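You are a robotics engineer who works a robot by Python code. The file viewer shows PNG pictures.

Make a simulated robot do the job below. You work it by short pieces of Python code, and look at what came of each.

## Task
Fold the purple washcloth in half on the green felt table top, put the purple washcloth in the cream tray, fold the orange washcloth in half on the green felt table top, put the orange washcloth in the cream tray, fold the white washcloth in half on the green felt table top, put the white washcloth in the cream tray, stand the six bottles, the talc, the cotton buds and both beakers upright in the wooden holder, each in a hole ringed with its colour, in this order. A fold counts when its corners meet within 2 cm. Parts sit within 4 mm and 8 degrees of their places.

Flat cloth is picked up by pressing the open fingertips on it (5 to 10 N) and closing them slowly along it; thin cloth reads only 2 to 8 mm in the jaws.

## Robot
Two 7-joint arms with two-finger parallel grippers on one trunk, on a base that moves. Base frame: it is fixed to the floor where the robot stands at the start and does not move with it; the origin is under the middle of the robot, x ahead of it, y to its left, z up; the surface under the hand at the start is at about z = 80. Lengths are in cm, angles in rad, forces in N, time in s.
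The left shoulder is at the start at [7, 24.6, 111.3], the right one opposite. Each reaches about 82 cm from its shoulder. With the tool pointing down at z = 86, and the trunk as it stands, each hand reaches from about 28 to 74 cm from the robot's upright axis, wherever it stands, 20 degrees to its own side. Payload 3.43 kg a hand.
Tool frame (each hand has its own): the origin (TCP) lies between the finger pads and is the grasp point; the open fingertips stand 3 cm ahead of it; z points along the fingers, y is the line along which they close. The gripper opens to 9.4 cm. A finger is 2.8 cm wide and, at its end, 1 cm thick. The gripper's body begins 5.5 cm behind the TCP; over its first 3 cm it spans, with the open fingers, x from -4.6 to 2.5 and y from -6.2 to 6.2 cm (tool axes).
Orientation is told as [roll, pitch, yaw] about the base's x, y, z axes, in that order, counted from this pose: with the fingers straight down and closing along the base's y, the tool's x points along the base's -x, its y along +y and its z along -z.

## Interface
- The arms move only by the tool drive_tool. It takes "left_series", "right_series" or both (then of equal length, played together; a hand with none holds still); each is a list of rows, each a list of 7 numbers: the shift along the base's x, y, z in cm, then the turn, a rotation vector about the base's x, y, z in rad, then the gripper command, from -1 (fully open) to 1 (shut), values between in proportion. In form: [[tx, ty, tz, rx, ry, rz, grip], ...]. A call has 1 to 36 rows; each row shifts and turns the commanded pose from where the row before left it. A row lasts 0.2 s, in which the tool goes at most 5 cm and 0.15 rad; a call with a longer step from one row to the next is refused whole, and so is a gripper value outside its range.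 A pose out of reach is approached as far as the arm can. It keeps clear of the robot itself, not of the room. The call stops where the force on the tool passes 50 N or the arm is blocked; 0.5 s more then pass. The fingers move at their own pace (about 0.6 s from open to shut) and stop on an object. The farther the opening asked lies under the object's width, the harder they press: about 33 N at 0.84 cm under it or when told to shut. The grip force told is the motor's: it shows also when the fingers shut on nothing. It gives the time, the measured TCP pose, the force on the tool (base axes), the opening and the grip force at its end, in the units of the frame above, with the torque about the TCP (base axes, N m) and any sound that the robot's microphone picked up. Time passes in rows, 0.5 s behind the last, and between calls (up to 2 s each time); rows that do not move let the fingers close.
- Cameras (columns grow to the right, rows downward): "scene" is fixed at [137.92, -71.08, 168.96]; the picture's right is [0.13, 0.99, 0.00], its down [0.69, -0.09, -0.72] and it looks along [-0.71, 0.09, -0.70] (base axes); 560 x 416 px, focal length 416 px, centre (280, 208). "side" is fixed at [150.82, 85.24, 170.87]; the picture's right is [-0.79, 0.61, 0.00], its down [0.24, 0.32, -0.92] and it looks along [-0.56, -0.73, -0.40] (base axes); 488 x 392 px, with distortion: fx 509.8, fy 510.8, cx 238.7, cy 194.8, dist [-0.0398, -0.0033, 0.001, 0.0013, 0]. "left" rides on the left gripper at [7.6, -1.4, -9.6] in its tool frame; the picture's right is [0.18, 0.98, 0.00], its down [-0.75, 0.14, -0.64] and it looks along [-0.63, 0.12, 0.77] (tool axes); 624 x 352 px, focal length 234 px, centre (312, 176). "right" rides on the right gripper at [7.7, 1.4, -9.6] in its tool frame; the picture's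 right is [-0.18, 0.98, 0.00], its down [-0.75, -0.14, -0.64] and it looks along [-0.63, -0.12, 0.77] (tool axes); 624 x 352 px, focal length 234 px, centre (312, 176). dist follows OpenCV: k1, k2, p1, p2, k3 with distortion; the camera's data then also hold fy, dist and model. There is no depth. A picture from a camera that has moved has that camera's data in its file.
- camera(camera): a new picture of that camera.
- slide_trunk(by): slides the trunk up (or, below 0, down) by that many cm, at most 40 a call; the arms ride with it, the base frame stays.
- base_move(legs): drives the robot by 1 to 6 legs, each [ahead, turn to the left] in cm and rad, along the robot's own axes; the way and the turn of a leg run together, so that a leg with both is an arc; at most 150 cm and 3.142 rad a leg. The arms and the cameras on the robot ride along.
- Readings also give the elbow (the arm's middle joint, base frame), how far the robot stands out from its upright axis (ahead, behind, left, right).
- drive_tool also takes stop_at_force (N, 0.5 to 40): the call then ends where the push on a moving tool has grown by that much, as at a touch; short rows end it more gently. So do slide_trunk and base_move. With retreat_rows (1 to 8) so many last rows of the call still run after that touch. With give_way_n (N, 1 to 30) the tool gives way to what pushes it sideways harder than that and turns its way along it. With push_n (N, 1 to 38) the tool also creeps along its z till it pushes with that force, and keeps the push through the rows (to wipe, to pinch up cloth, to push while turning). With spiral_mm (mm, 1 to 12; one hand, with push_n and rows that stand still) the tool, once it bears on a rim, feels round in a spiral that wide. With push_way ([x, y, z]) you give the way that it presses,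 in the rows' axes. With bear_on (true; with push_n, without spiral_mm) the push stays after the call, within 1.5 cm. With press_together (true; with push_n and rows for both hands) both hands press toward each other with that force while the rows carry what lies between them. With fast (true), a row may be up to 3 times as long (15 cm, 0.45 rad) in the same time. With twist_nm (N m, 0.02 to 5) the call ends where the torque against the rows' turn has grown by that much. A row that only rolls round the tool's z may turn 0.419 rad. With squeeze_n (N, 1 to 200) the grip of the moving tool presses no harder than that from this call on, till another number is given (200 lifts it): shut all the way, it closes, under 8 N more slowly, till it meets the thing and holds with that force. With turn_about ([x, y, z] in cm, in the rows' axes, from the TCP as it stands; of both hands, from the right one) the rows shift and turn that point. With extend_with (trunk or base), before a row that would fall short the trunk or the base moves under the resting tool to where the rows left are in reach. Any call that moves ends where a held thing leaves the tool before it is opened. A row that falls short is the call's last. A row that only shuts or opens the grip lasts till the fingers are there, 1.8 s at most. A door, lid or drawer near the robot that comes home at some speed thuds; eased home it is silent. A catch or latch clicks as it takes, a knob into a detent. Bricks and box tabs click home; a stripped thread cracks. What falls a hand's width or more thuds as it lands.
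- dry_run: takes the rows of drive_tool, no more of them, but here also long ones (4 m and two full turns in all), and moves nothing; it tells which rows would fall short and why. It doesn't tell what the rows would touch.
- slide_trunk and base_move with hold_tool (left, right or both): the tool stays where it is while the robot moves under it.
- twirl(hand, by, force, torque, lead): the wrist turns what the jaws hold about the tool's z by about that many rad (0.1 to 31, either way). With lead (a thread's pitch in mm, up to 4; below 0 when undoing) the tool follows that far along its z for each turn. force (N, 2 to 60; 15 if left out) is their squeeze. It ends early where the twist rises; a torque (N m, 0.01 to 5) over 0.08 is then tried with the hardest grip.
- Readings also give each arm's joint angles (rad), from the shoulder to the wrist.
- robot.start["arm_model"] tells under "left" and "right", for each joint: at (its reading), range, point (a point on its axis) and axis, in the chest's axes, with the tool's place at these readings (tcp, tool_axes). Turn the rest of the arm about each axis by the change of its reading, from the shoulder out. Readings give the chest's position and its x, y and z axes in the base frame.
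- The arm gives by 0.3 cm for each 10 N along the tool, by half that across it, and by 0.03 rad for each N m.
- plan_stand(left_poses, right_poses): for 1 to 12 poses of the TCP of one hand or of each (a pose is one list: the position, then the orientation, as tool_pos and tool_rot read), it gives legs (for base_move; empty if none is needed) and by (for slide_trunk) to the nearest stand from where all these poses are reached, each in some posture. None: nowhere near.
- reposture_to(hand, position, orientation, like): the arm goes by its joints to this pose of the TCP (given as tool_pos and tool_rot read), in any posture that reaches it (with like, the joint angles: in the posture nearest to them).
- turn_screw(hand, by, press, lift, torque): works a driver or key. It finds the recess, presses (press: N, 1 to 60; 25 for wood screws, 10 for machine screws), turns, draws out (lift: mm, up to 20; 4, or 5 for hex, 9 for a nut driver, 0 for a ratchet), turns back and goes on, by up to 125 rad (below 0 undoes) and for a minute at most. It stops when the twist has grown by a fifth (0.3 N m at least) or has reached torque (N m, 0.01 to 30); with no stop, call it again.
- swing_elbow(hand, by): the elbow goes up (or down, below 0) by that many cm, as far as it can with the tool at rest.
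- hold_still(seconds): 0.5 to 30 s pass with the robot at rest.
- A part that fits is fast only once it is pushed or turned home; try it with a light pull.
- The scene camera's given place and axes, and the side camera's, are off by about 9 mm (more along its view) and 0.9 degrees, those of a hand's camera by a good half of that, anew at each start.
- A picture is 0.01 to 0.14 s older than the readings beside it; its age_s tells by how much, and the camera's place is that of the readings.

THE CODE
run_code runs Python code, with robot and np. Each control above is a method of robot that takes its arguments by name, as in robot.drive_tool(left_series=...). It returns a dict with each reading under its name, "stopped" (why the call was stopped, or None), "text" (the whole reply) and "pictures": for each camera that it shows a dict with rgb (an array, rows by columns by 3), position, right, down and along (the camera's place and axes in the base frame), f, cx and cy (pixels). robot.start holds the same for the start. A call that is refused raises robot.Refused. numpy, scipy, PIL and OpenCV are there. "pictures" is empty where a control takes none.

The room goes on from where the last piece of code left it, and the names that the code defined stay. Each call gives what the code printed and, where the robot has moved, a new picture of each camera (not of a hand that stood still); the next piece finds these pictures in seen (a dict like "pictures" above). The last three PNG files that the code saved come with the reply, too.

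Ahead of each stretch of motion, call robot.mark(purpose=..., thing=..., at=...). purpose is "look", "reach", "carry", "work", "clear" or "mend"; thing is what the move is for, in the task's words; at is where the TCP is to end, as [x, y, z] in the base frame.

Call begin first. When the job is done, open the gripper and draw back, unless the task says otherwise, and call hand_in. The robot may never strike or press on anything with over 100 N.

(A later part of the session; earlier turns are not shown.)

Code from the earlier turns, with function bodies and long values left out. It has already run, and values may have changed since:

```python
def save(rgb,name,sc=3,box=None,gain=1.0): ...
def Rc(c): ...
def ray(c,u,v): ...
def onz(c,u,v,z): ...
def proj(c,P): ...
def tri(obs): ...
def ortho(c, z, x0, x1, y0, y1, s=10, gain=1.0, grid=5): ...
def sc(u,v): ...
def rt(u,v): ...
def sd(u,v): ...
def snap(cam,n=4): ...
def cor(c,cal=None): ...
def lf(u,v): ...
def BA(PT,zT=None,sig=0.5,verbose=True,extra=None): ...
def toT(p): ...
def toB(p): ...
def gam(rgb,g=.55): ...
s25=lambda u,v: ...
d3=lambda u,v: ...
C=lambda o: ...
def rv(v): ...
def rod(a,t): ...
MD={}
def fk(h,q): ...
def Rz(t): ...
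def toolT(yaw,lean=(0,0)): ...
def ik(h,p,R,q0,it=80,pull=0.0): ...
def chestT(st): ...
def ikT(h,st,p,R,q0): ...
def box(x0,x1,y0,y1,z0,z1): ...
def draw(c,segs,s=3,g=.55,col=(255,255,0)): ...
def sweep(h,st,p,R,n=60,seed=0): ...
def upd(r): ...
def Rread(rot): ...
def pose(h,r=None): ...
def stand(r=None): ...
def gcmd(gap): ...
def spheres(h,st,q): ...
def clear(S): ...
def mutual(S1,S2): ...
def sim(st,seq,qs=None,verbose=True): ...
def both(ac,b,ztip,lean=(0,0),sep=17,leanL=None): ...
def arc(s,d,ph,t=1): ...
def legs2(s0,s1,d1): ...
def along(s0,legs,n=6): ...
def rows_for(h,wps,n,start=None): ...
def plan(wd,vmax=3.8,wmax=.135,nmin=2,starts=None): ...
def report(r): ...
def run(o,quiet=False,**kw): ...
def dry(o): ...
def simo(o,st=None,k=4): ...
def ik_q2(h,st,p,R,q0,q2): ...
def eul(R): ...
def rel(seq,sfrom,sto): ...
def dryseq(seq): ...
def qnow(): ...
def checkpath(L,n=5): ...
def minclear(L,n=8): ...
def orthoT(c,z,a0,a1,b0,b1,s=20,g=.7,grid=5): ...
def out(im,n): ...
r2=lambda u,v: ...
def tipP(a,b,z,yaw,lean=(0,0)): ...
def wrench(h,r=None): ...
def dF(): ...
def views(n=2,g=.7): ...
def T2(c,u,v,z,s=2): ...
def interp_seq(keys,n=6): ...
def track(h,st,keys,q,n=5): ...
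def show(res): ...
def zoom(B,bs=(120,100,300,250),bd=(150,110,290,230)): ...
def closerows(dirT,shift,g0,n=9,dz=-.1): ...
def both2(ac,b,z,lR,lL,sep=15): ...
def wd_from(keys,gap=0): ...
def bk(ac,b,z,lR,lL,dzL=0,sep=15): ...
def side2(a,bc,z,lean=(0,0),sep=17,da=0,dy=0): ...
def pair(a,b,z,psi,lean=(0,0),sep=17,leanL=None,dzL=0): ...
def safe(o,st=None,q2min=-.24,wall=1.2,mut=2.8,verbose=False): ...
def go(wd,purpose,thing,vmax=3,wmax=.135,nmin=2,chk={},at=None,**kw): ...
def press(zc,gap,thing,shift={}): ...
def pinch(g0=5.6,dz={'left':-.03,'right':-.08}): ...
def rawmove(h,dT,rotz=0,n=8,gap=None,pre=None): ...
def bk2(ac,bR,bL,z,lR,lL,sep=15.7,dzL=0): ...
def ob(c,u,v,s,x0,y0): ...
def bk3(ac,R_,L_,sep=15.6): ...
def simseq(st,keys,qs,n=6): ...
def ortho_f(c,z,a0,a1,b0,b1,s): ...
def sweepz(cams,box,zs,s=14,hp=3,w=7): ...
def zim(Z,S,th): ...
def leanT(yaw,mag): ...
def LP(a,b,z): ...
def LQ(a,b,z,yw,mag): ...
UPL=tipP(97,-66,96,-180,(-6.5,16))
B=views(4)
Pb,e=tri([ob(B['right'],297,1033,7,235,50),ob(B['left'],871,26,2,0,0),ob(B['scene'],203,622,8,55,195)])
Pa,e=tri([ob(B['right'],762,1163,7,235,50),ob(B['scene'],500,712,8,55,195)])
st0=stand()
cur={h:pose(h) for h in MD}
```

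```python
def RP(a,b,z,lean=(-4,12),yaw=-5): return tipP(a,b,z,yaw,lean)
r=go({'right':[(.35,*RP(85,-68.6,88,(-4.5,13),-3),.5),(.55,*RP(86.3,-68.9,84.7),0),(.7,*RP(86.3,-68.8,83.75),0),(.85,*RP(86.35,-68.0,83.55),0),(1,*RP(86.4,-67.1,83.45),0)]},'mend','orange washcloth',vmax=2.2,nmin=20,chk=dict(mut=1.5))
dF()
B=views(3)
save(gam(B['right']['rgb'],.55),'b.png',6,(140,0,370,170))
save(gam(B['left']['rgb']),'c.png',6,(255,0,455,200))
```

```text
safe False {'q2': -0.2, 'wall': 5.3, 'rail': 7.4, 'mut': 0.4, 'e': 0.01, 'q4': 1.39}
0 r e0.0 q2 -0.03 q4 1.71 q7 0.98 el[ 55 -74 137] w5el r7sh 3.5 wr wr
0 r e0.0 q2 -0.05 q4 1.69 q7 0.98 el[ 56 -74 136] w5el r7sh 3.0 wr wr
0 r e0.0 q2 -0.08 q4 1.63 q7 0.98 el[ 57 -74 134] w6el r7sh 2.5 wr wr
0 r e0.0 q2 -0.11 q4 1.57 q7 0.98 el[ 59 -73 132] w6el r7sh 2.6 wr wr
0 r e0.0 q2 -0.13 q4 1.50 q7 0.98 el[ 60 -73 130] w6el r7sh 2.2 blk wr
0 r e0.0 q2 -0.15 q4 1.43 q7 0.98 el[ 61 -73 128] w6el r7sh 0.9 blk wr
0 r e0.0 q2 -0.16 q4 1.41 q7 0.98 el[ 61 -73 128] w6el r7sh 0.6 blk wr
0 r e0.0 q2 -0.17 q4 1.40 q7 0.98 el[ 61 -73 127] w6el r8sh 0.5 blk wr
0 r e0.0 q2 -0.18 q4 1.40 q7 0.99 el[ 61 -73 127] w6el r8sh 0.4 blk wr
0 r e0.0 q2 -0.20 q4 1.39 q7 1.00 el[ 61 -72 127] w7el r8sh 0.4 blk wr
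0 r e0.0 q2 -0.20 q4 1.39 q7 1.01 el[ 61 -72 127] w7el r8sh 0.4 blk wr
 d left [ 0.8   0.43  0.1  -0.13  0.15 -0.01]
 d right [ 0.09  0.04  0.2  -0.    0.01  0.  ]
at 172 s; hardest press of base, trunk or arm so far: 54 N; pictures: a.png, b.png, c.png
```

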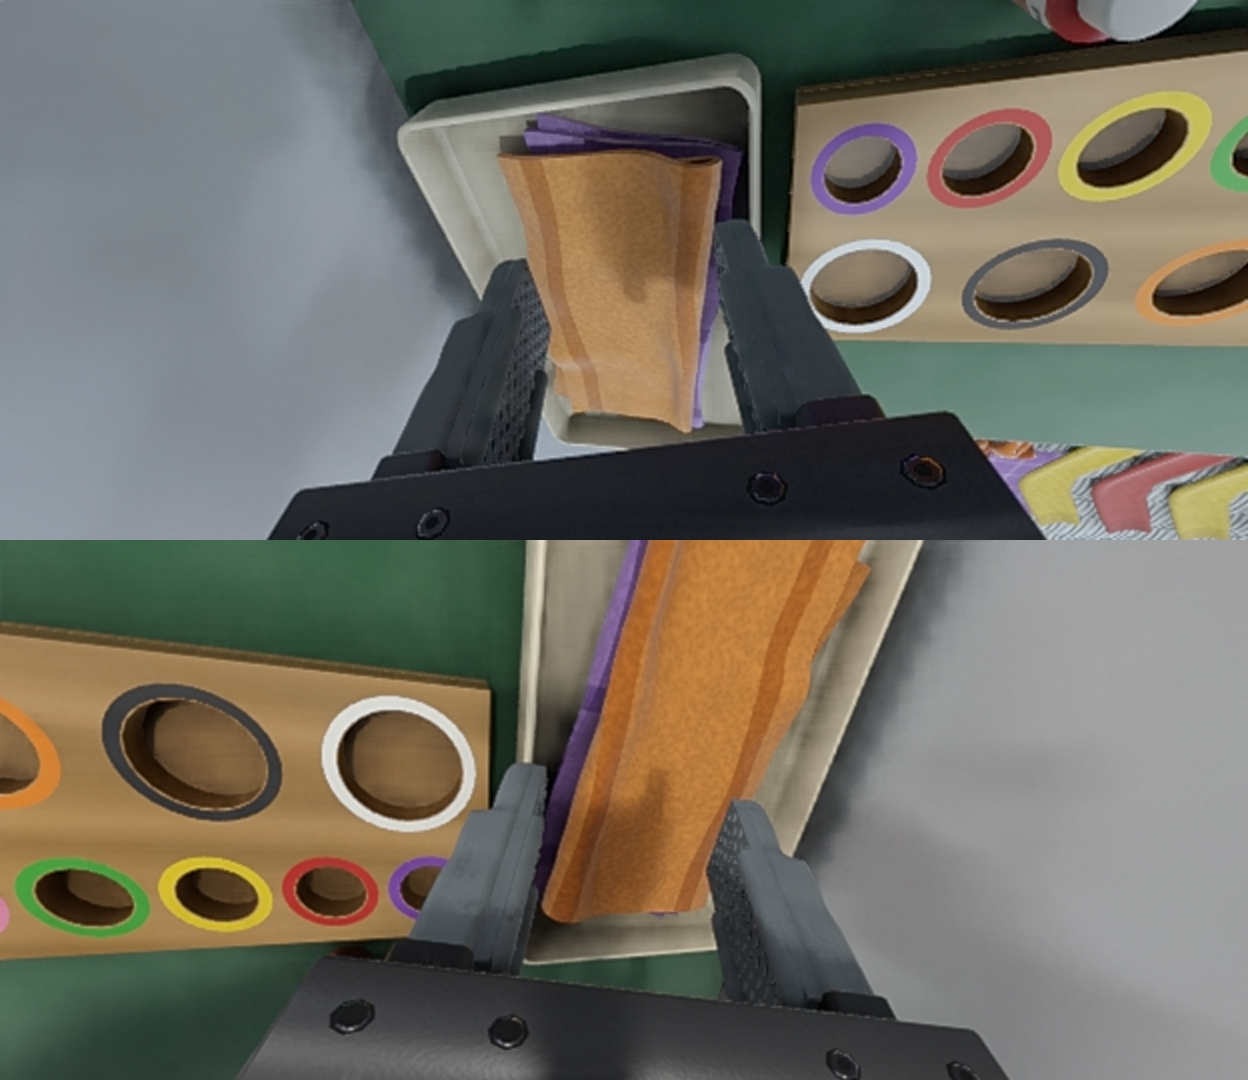

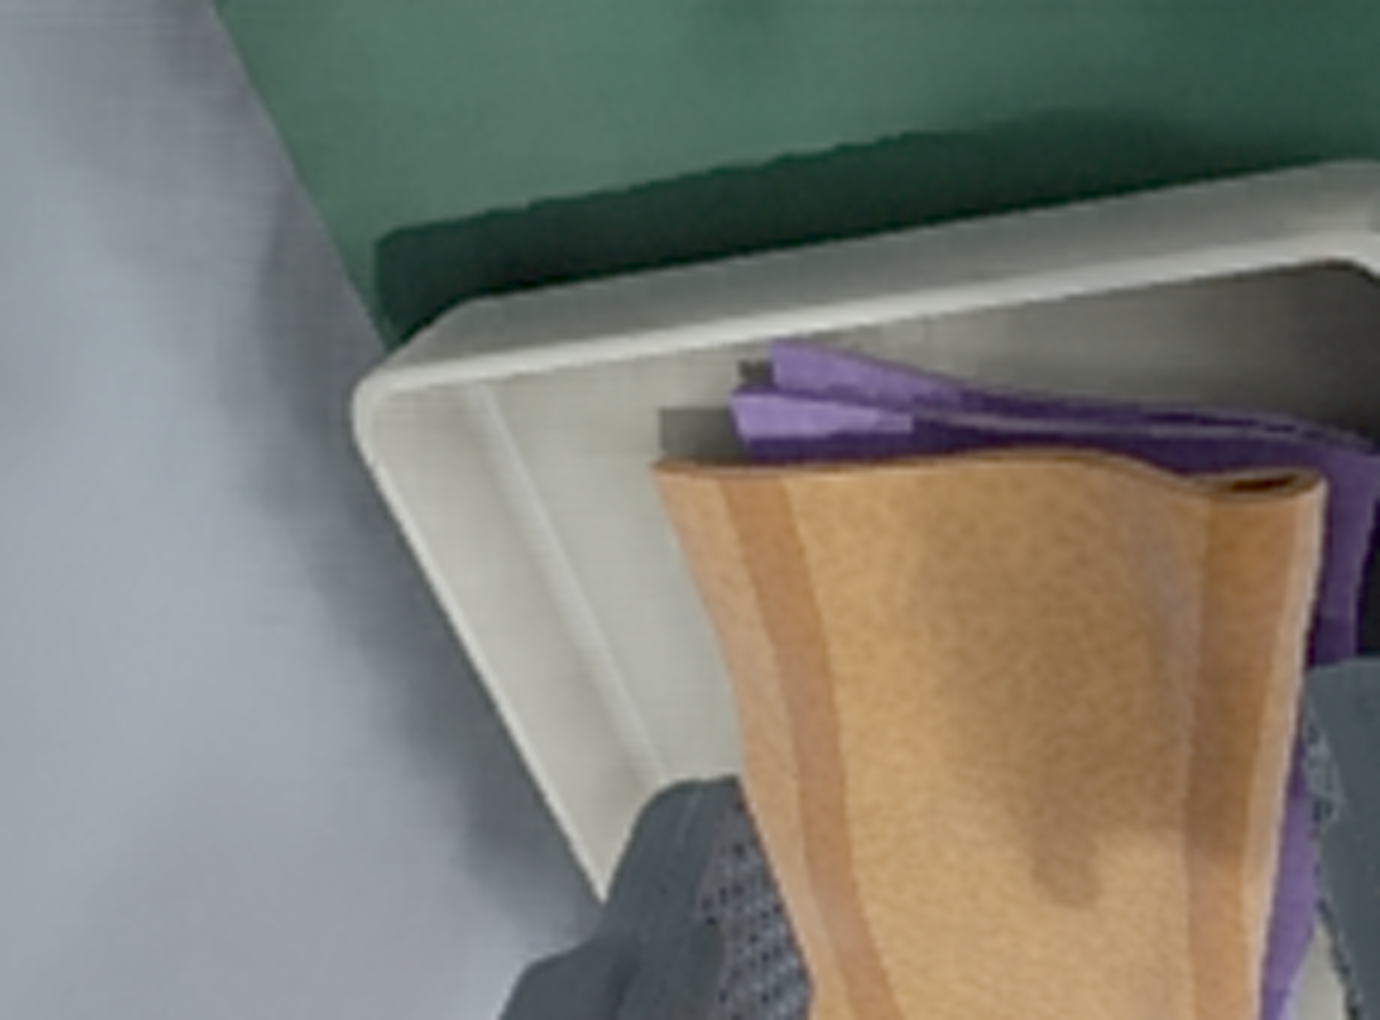

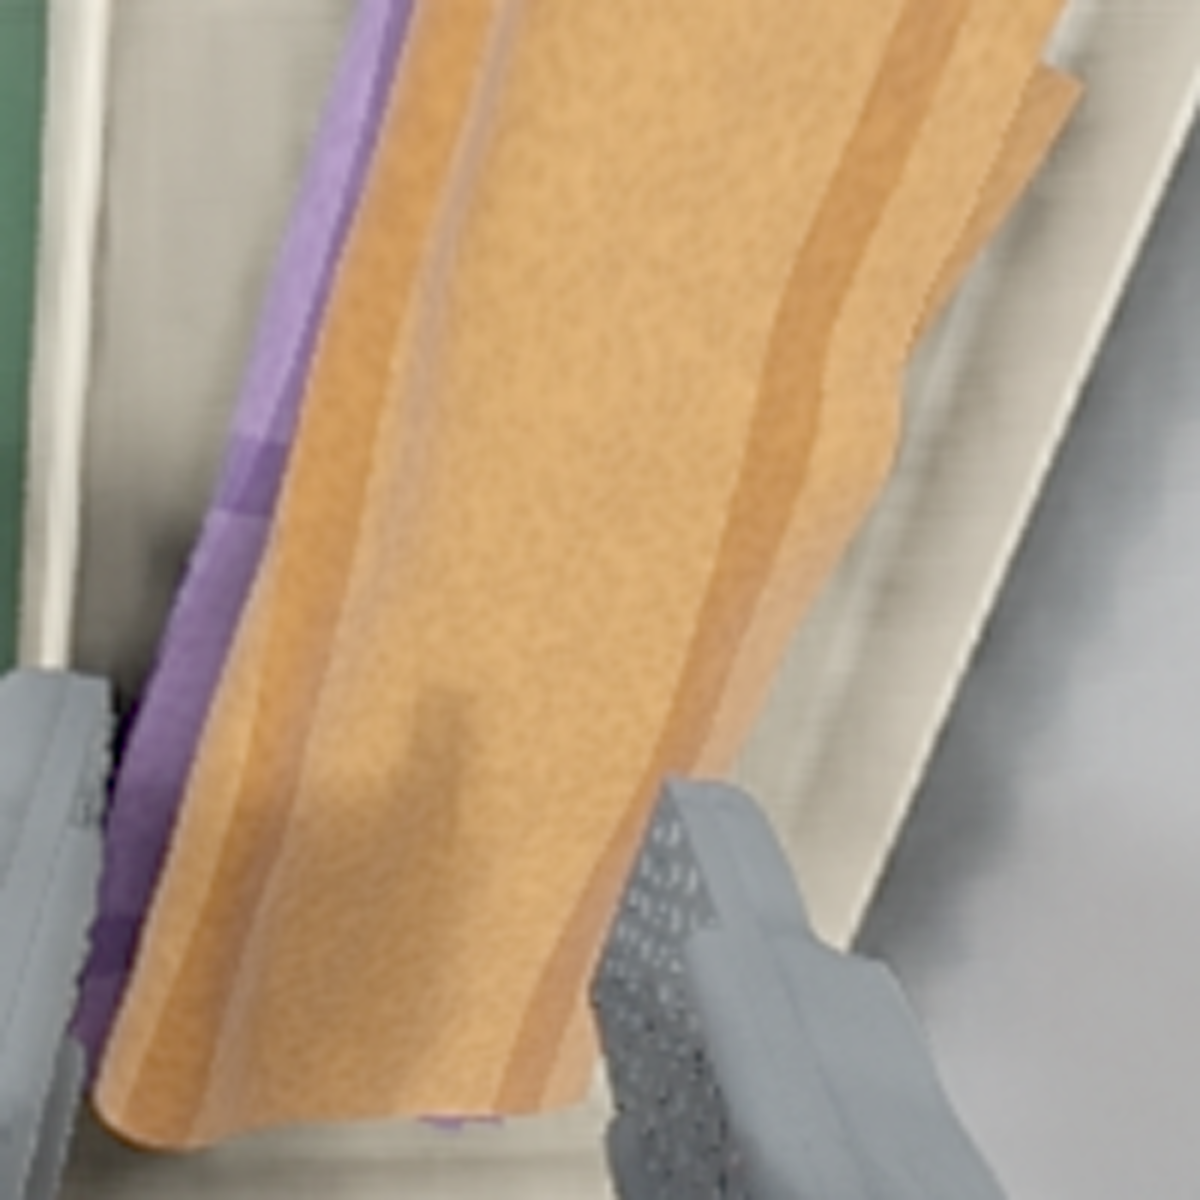

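```python
def RP(a,b,z,lean=(-10,11),yaw=-5): return tipP(a,b,z,yaw,lean)
r=go({'right':[(.35,*RP(84.4,-68.5,88,(-8.5,12),-3),.5),(.55,*RP(85.7,-68.7,84.8),0),(.7,*RP(85.7,-68.6,83.8),0),(.85,*RP(85.75,-67.8,83.6),0),(1,*RP(85.8,-67.0,83.5),0)]},'mend','orange washcloth',vmax=2.2,nmin=20,chk=dict(mut=2))
if r:
    dF()
    B=views(3)
    save(gam(B['right']['rgb'],.55),'b.png',5,(110,0,370,170))
    save(gam(B['left']['rgb']),'c.png',6,(255,0,455,200))
```

```text
safe True {'q2': -0.2, 'wall': 5.3, 'rail': 7.4, 'mut': 3.3, 'e': 0.01, 'q4': 1.54}
dry: 20 rows; every row is in reach
t 176.1 stopped: None stand [ 40.3 -41.  -28.5 117.3]
  left tcp [ 96.67 -65.16  98.87] tip [ 97.02 -66.    96.01] gap 5.42 F [ 4.55 -2.68  5.7 ] M [ 0.77  0.62 -0.06] el [ 84.7 -29.4 127.3] q [ 1.99  0.32  0.95  1.39 -0.83 -1.06 -1.48] {'wall': '16.7body', 'rail': '46.0wr'}
  right tcp [ 85.27 -66.39  86.4 ] tip [ 85.78 -66.96  83.5 ] gap 0.0 F [-0.29 -0.34 -0.8 ] M [-0.03 -0.08  0.01] el [ 60.6 -71.9 129. ] q [ 2.09 -0.2   0.56  1.53 -0.85 -0.78  1.09] {'wall': '7.2el', 'rail': '7.5sh'}
  > right joints allow a turn about the tool's z of: [0.873, -4.363] / hardest press of base, trunk or arm so far: 54 N / stops so far: 1
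 d left [ 0.76  0.52  0.1  -0.15  0.13  0.01]
 d right [-0.05 -0.67 -0.4   0.07 -0.03  0.  ]
at 176 s; hardest press of base, trunk or arm so far: 54 N; pictures: scene, right, side, a.png, b.png, c.png
```

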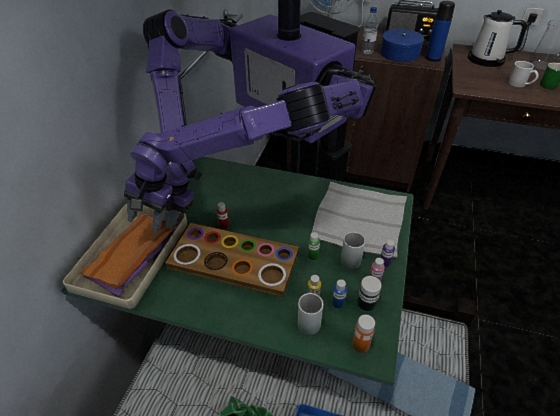

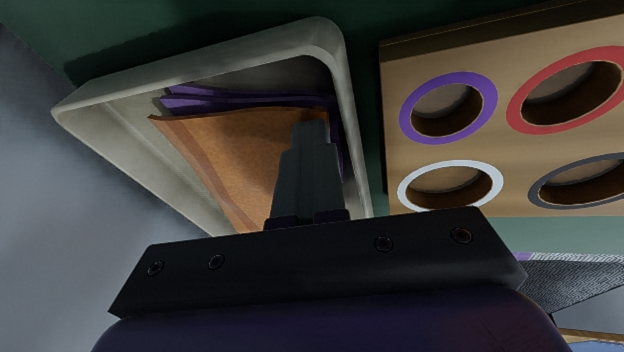

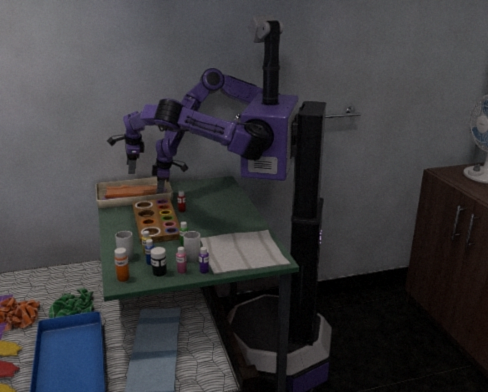

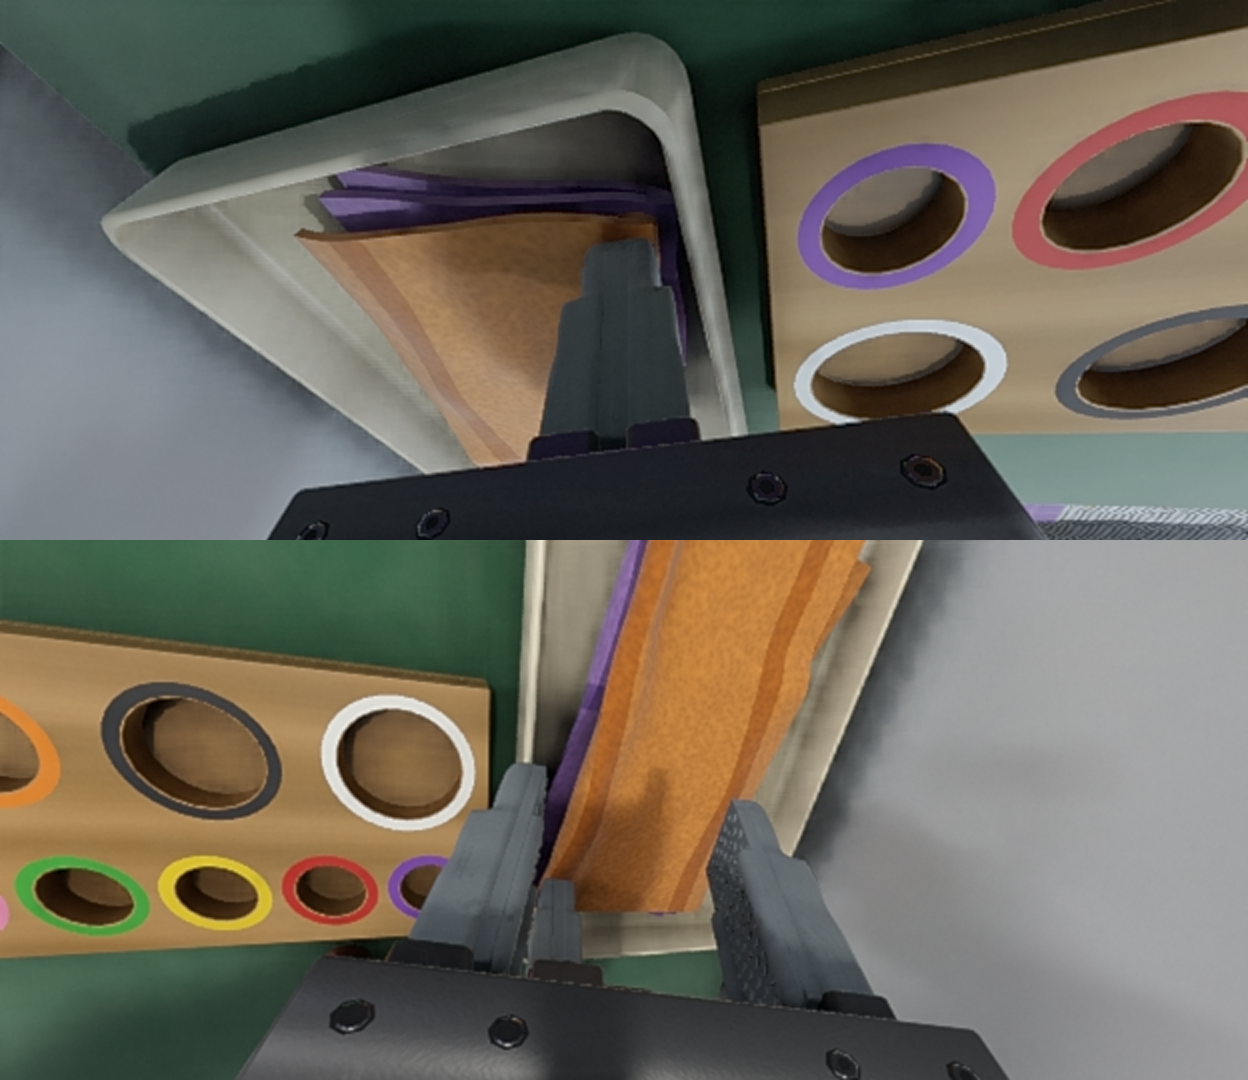

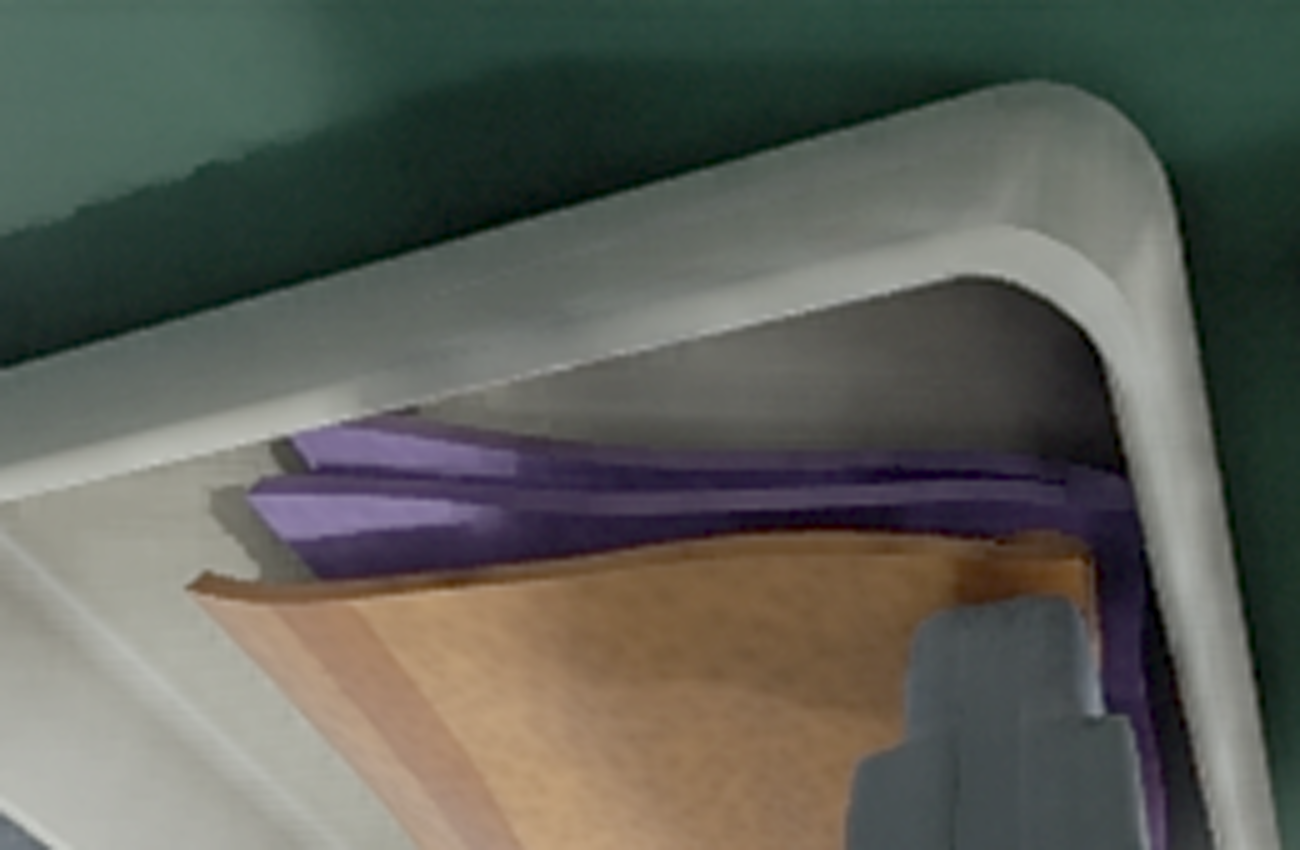

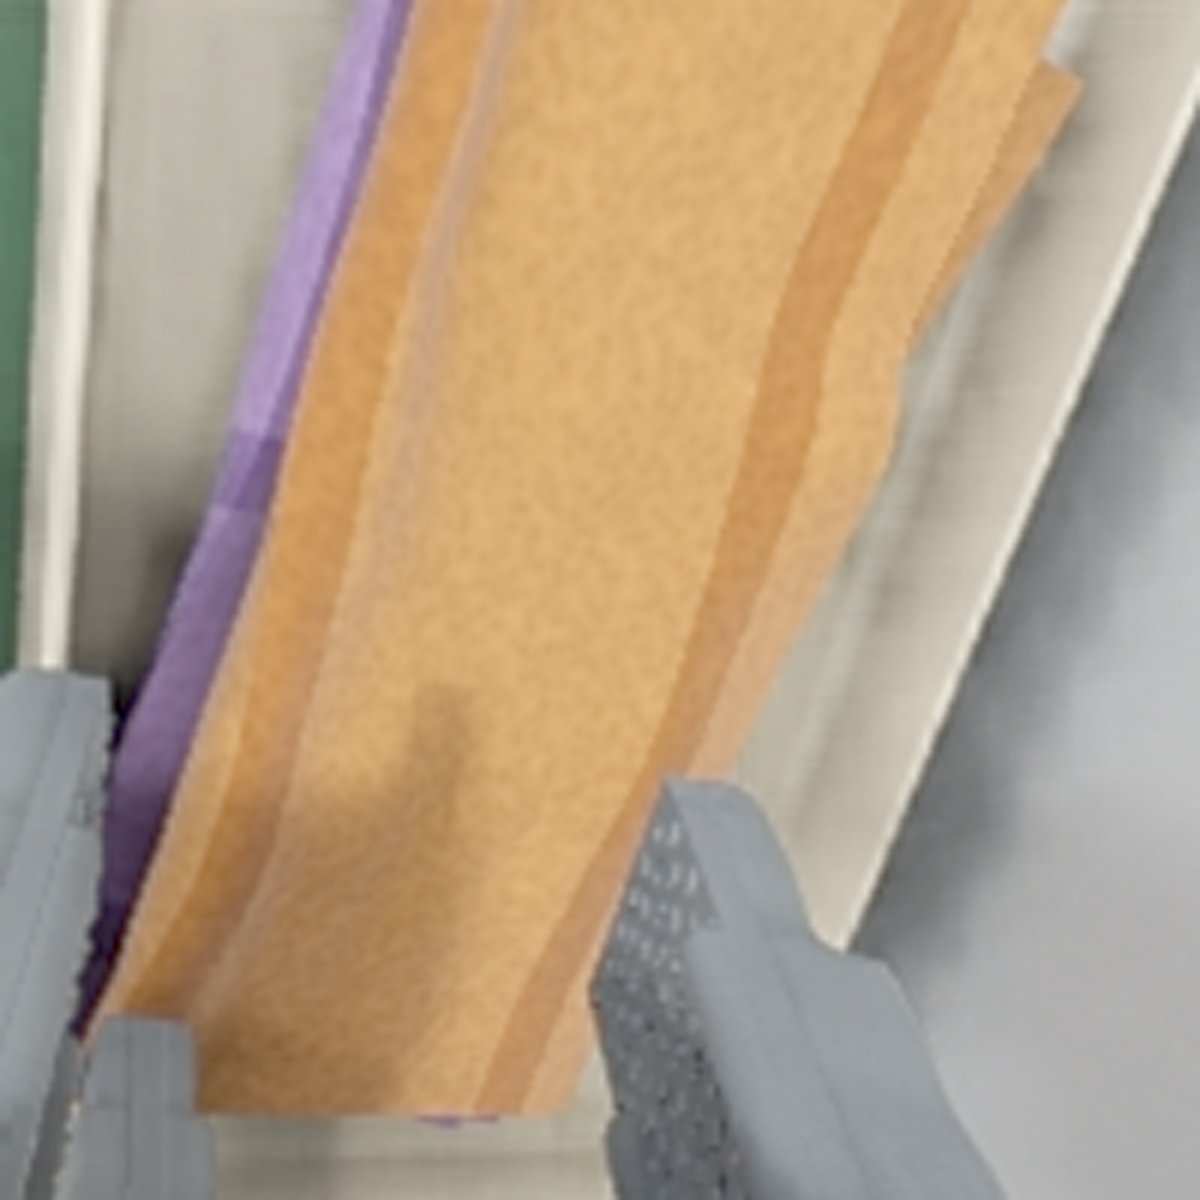

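```python
Bm5=B
r=go({'right':[(.4,*RP(85.4,-67.2,86.5),0),(1,*RP(83.5,-68,91,(-8,11),-5),0)]},'clear','orange washcloth',vmax=3,nmin=5,chk=dict(mut=2))
B=views(3); Bm6=B
save(gam(B['right']['rgb'],.55),'b.png',6,(170,30,390,200))
L=[[0,np.radians(26)]]
if checkpath(L,4)>3:
    s=along(stand(),L,1)[-1]; U=rel([{h:pose(h) for h in MD}],stand(),s)[0]
    robot.mark(purpose='mend',thing='orange washcloth',at=toB(U['right'][0]).tolist())
    r=upd(robot.base_move(legs=L)); report(r)
    A7={k:snap(k,5) for k in('right','left','scene','side')}
    save(gam(A7['scene']['rgb']),'c.png',8,(55,195,200,315))
```

```text
safe True {'q2': -0.2, 'wall': 5.1, 'rail': 7.5, 'mut': 3.2, 'e': 0.01, 'q4': 1.53}
dry: 5 rows; every row is in reach
t 177.6 stopped: None stand [ 40.3 -41.  -28.5 117.2]
  left tcp [ 96.67 -65.15  98.86] tip [ 97.01 -65.98  96.  ] gap 5.42 F [ 4.07 -3.09  6.  ] M [ 0.83  0.58 -0.04] el [ 84.7 -29.4 127.3] q [ 1.99  0.32  0.95  1.39 -0.83 -1.07 -1.48] {'wall': '16.7body', 'rail': '46.0wr'}
  right tcp [ 83.06 -67.41  93.91] tip [ 83.49 -67.98  91.  ] gap 0.0 F [-0.13  0.59 -0.5 ] M [-0.13 -0.03 -0.01] el [ 56.9 -73.9 134.2] q [ 2.28 -0.07  0.65  1.69 -0.74 -0.91  1.05] {'wall': '5.2el', 'rail': '7.4sh'}
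  > right joints allow a turn about the tool's z of: [1.047, -4.538] / hardest press of base, trunk or arm so far: 54 N / stops so far: 1
[ 40.3 -41.  -22.  117.2] 7.2sh | [ 40.3 -41.  -15.5 117.2] 7.3sh | [ 40.3 -41.   -9.  117.2] 7.5sh | [ 40.3 -41.   -2.5 117.2] 8.3sh | 
t 179.4 stopped: None stand [ 40.3 -41.1  -2.4 117.2]
  left tcp [101.52 -37.9   98.86] tip [102.2  -38.49  96.  ] gap 5.42 F [ 5.55 -0.11  6.1 ] M [ 0.38  0.94 -0.08] el [ 75.  -11.1 127.3] q [ 2.    0.32  0.95  1.39 -0.83 -1.07 -1.48] {'wall': '43.6body', 'rail': '56.0sh'}
  right tcp [ 90.41 -45.92  93.88] tip [ 91.05 -46.24  90.97] gap 0.0 F [-0.67  0.59 -0.5 ] M [-0.13 -0.12  0.  ] el [ 69.7 -63.2 134.2] q [ 2.28 -0.07  0.65  1.68 -0.74 -0.91  1.05] {'wall': '13.3sh', 'rail': '8.3sh'}
  > hardest press of base, trunk or arm so far: 54 N / stops so far: 1
at 179 s; hardest press of base, trunk or arm so far: 54 N; pictures: scene, right, left, side, a.png, b.png, c.png
```

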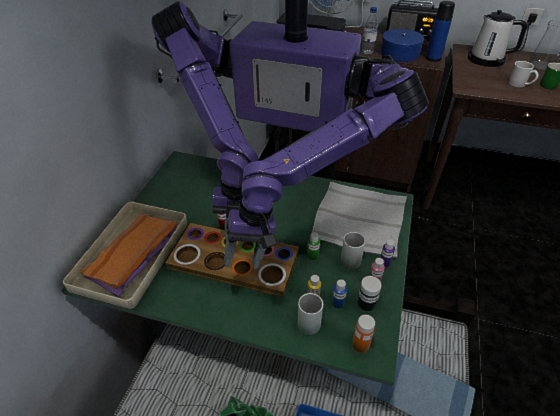

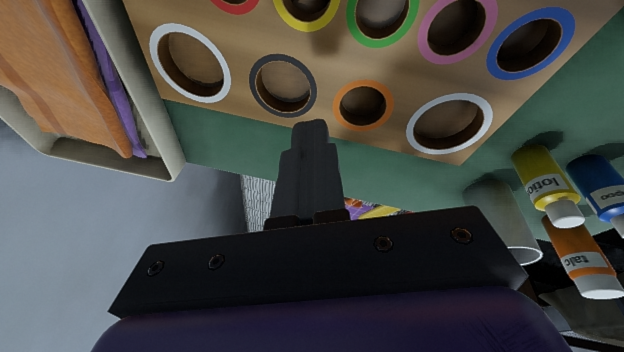

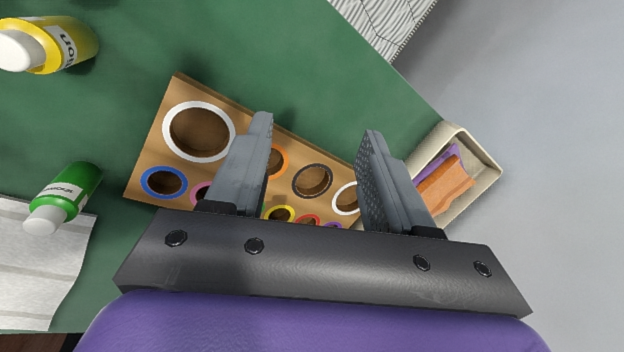

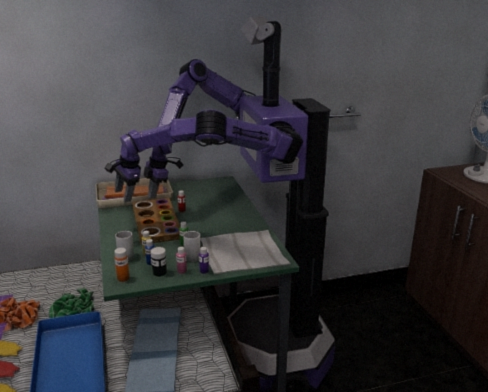

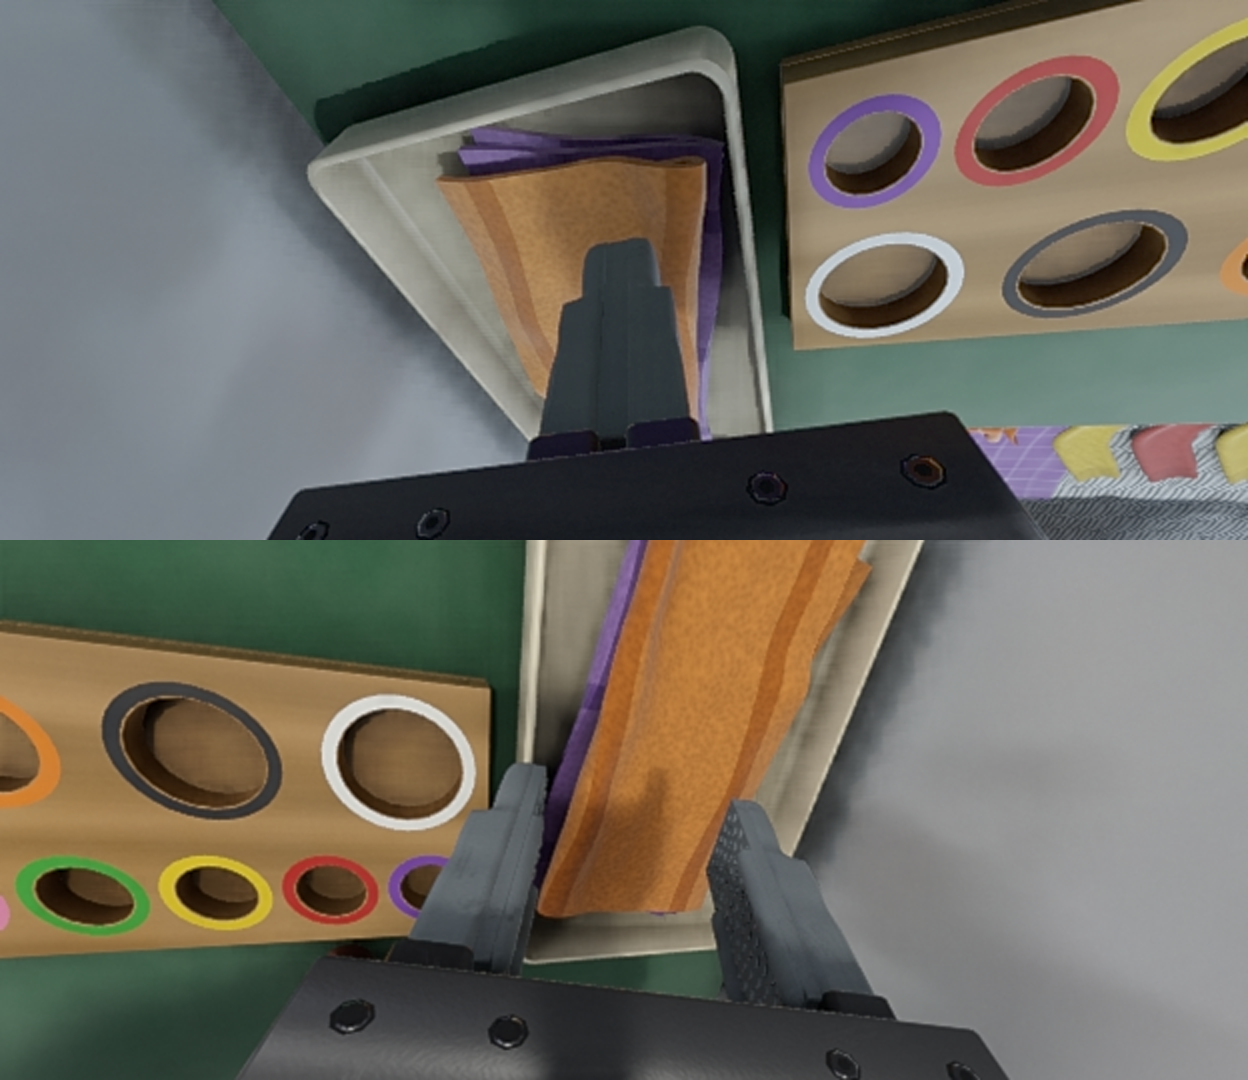

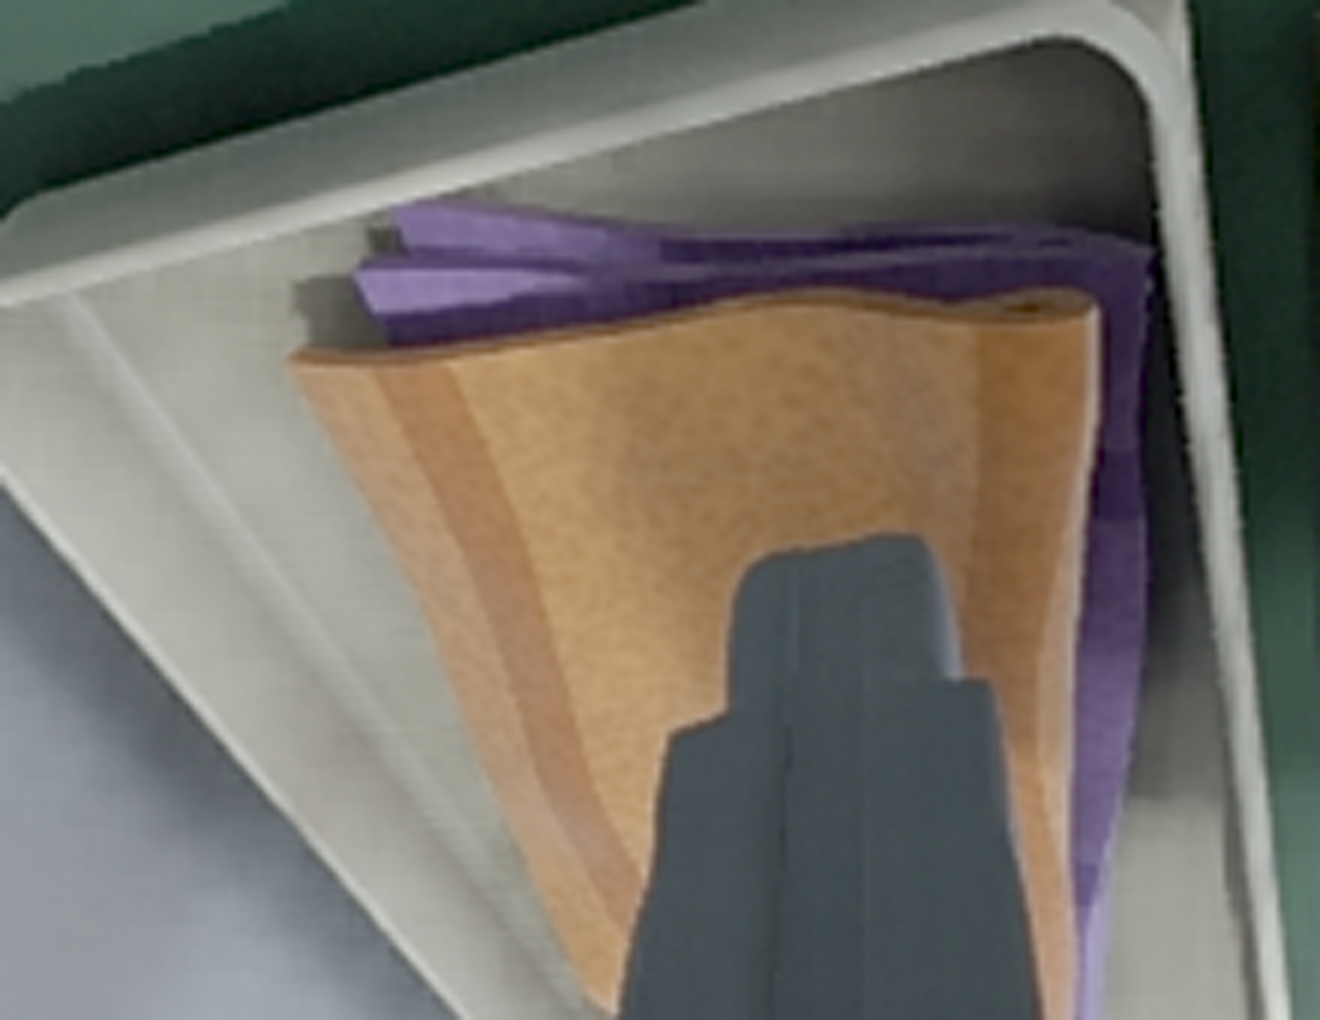

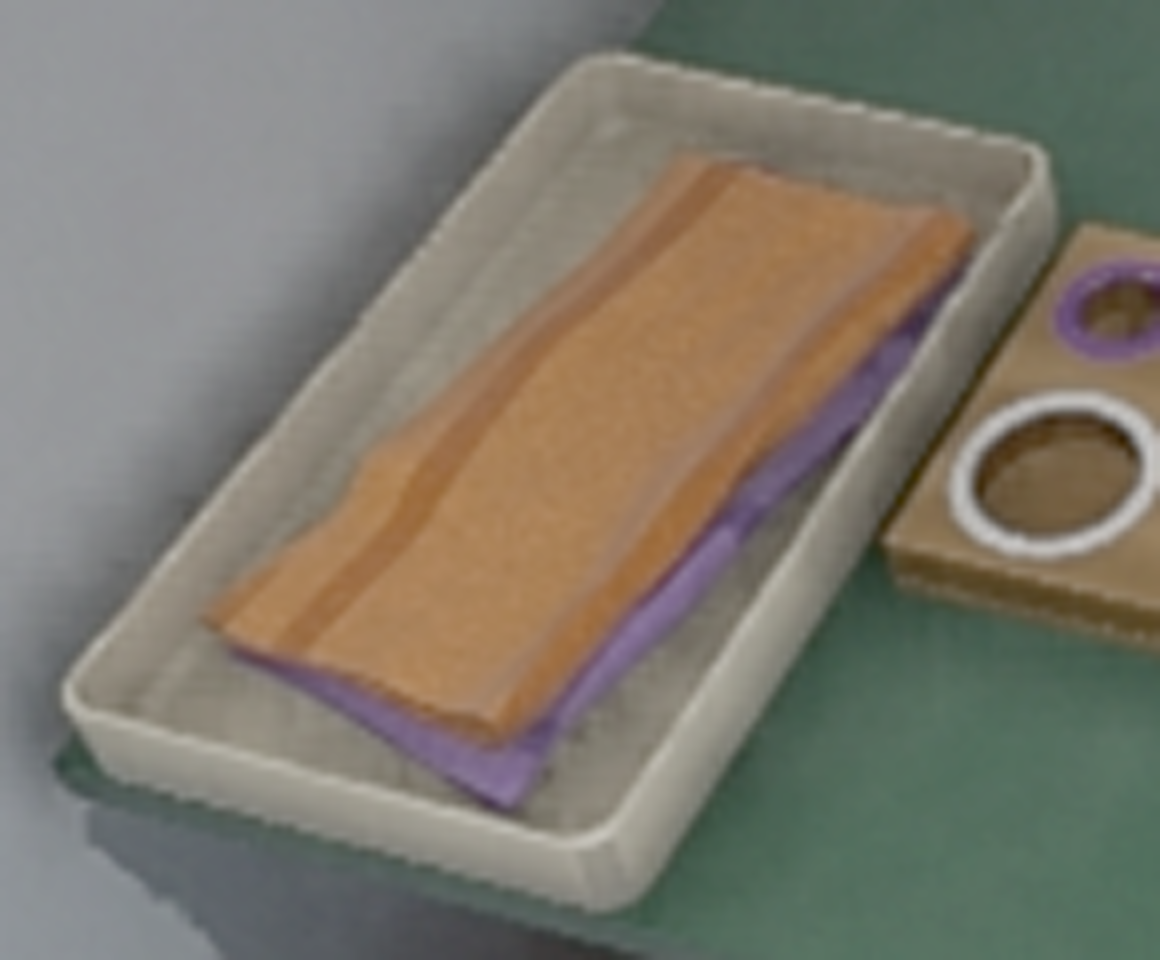

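```python
uy=np.array([np.sin(np.radians(8)),np.cos(np.radians(8))])
def RF(s,z,gap,lean=(-3,0)):
    "s: how far the +b finger has gone from the apex toward the free edge"
    c=np.array([104.6,-69.85])-uy*(s+.5+gap/2); return (*tipP(c[0],c[1],z,-8,lean),gap)
r=go({'right':[(.55,*tipP(98,-63,89.5,5,(-6,4)),1.3),(1,*RF(0,84.7,1.3))]},'mend','orange washcloth',vmax=3.4,nmin=8,chk=dict(mut=2))
Z0={h:wrench(h) for h in MD}
B=views(3); Bm7=B
save(gam(A7['left']['rgb']),'b.png',10,(405,115,505,215))
```

```text
safe True {'q2': -0.07, 'wall': 3.4, 'rail': 7.9, 'mut': 4.1, 'e': 0.0, 'q4': 0.95}
dry: 13 rows; every row is in reach
t 182.6 stopped: None stand [ 40.3 -41.   -2.4 117.2]
  left tcp [101.52 -37.87  98.87] tip [102.2  -38.46  96.01] gap 5.42 F [ 5.52 -0.56  6.1 ] M [ 0.47  0.95 -0.07] el [ 75.  -11.1 127.3] q [ 2.    0.32  0.95  1.39 -0.83 -1.07 -1.48] {'wall': '43.7body', 'rail': '56.0sh'}
  right tcp [104.18 -70.98  87.73] tip [104.33 -70.97  84.73] gap 1.39 F [-0.86  0.51  0.6 ] M [-0.08 -0.11 -0.02] el [ 73.4 -75.3 121.6] q [ 1.81  0.34  0.56  0.95 -0.43 -1.17  0.67] {'wall': '3.8el', 'rail': '8.0sh'}
  > right joints allow a turn about the tool's z of: [2.618, -3.84] / hardest press of base, trunk or arm so far: 54 N / stops so far: 1
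at 183 s; hardest press of base, trunk or arm so far: 54 N; pictures: scene, right, side, a.png, b.png
```

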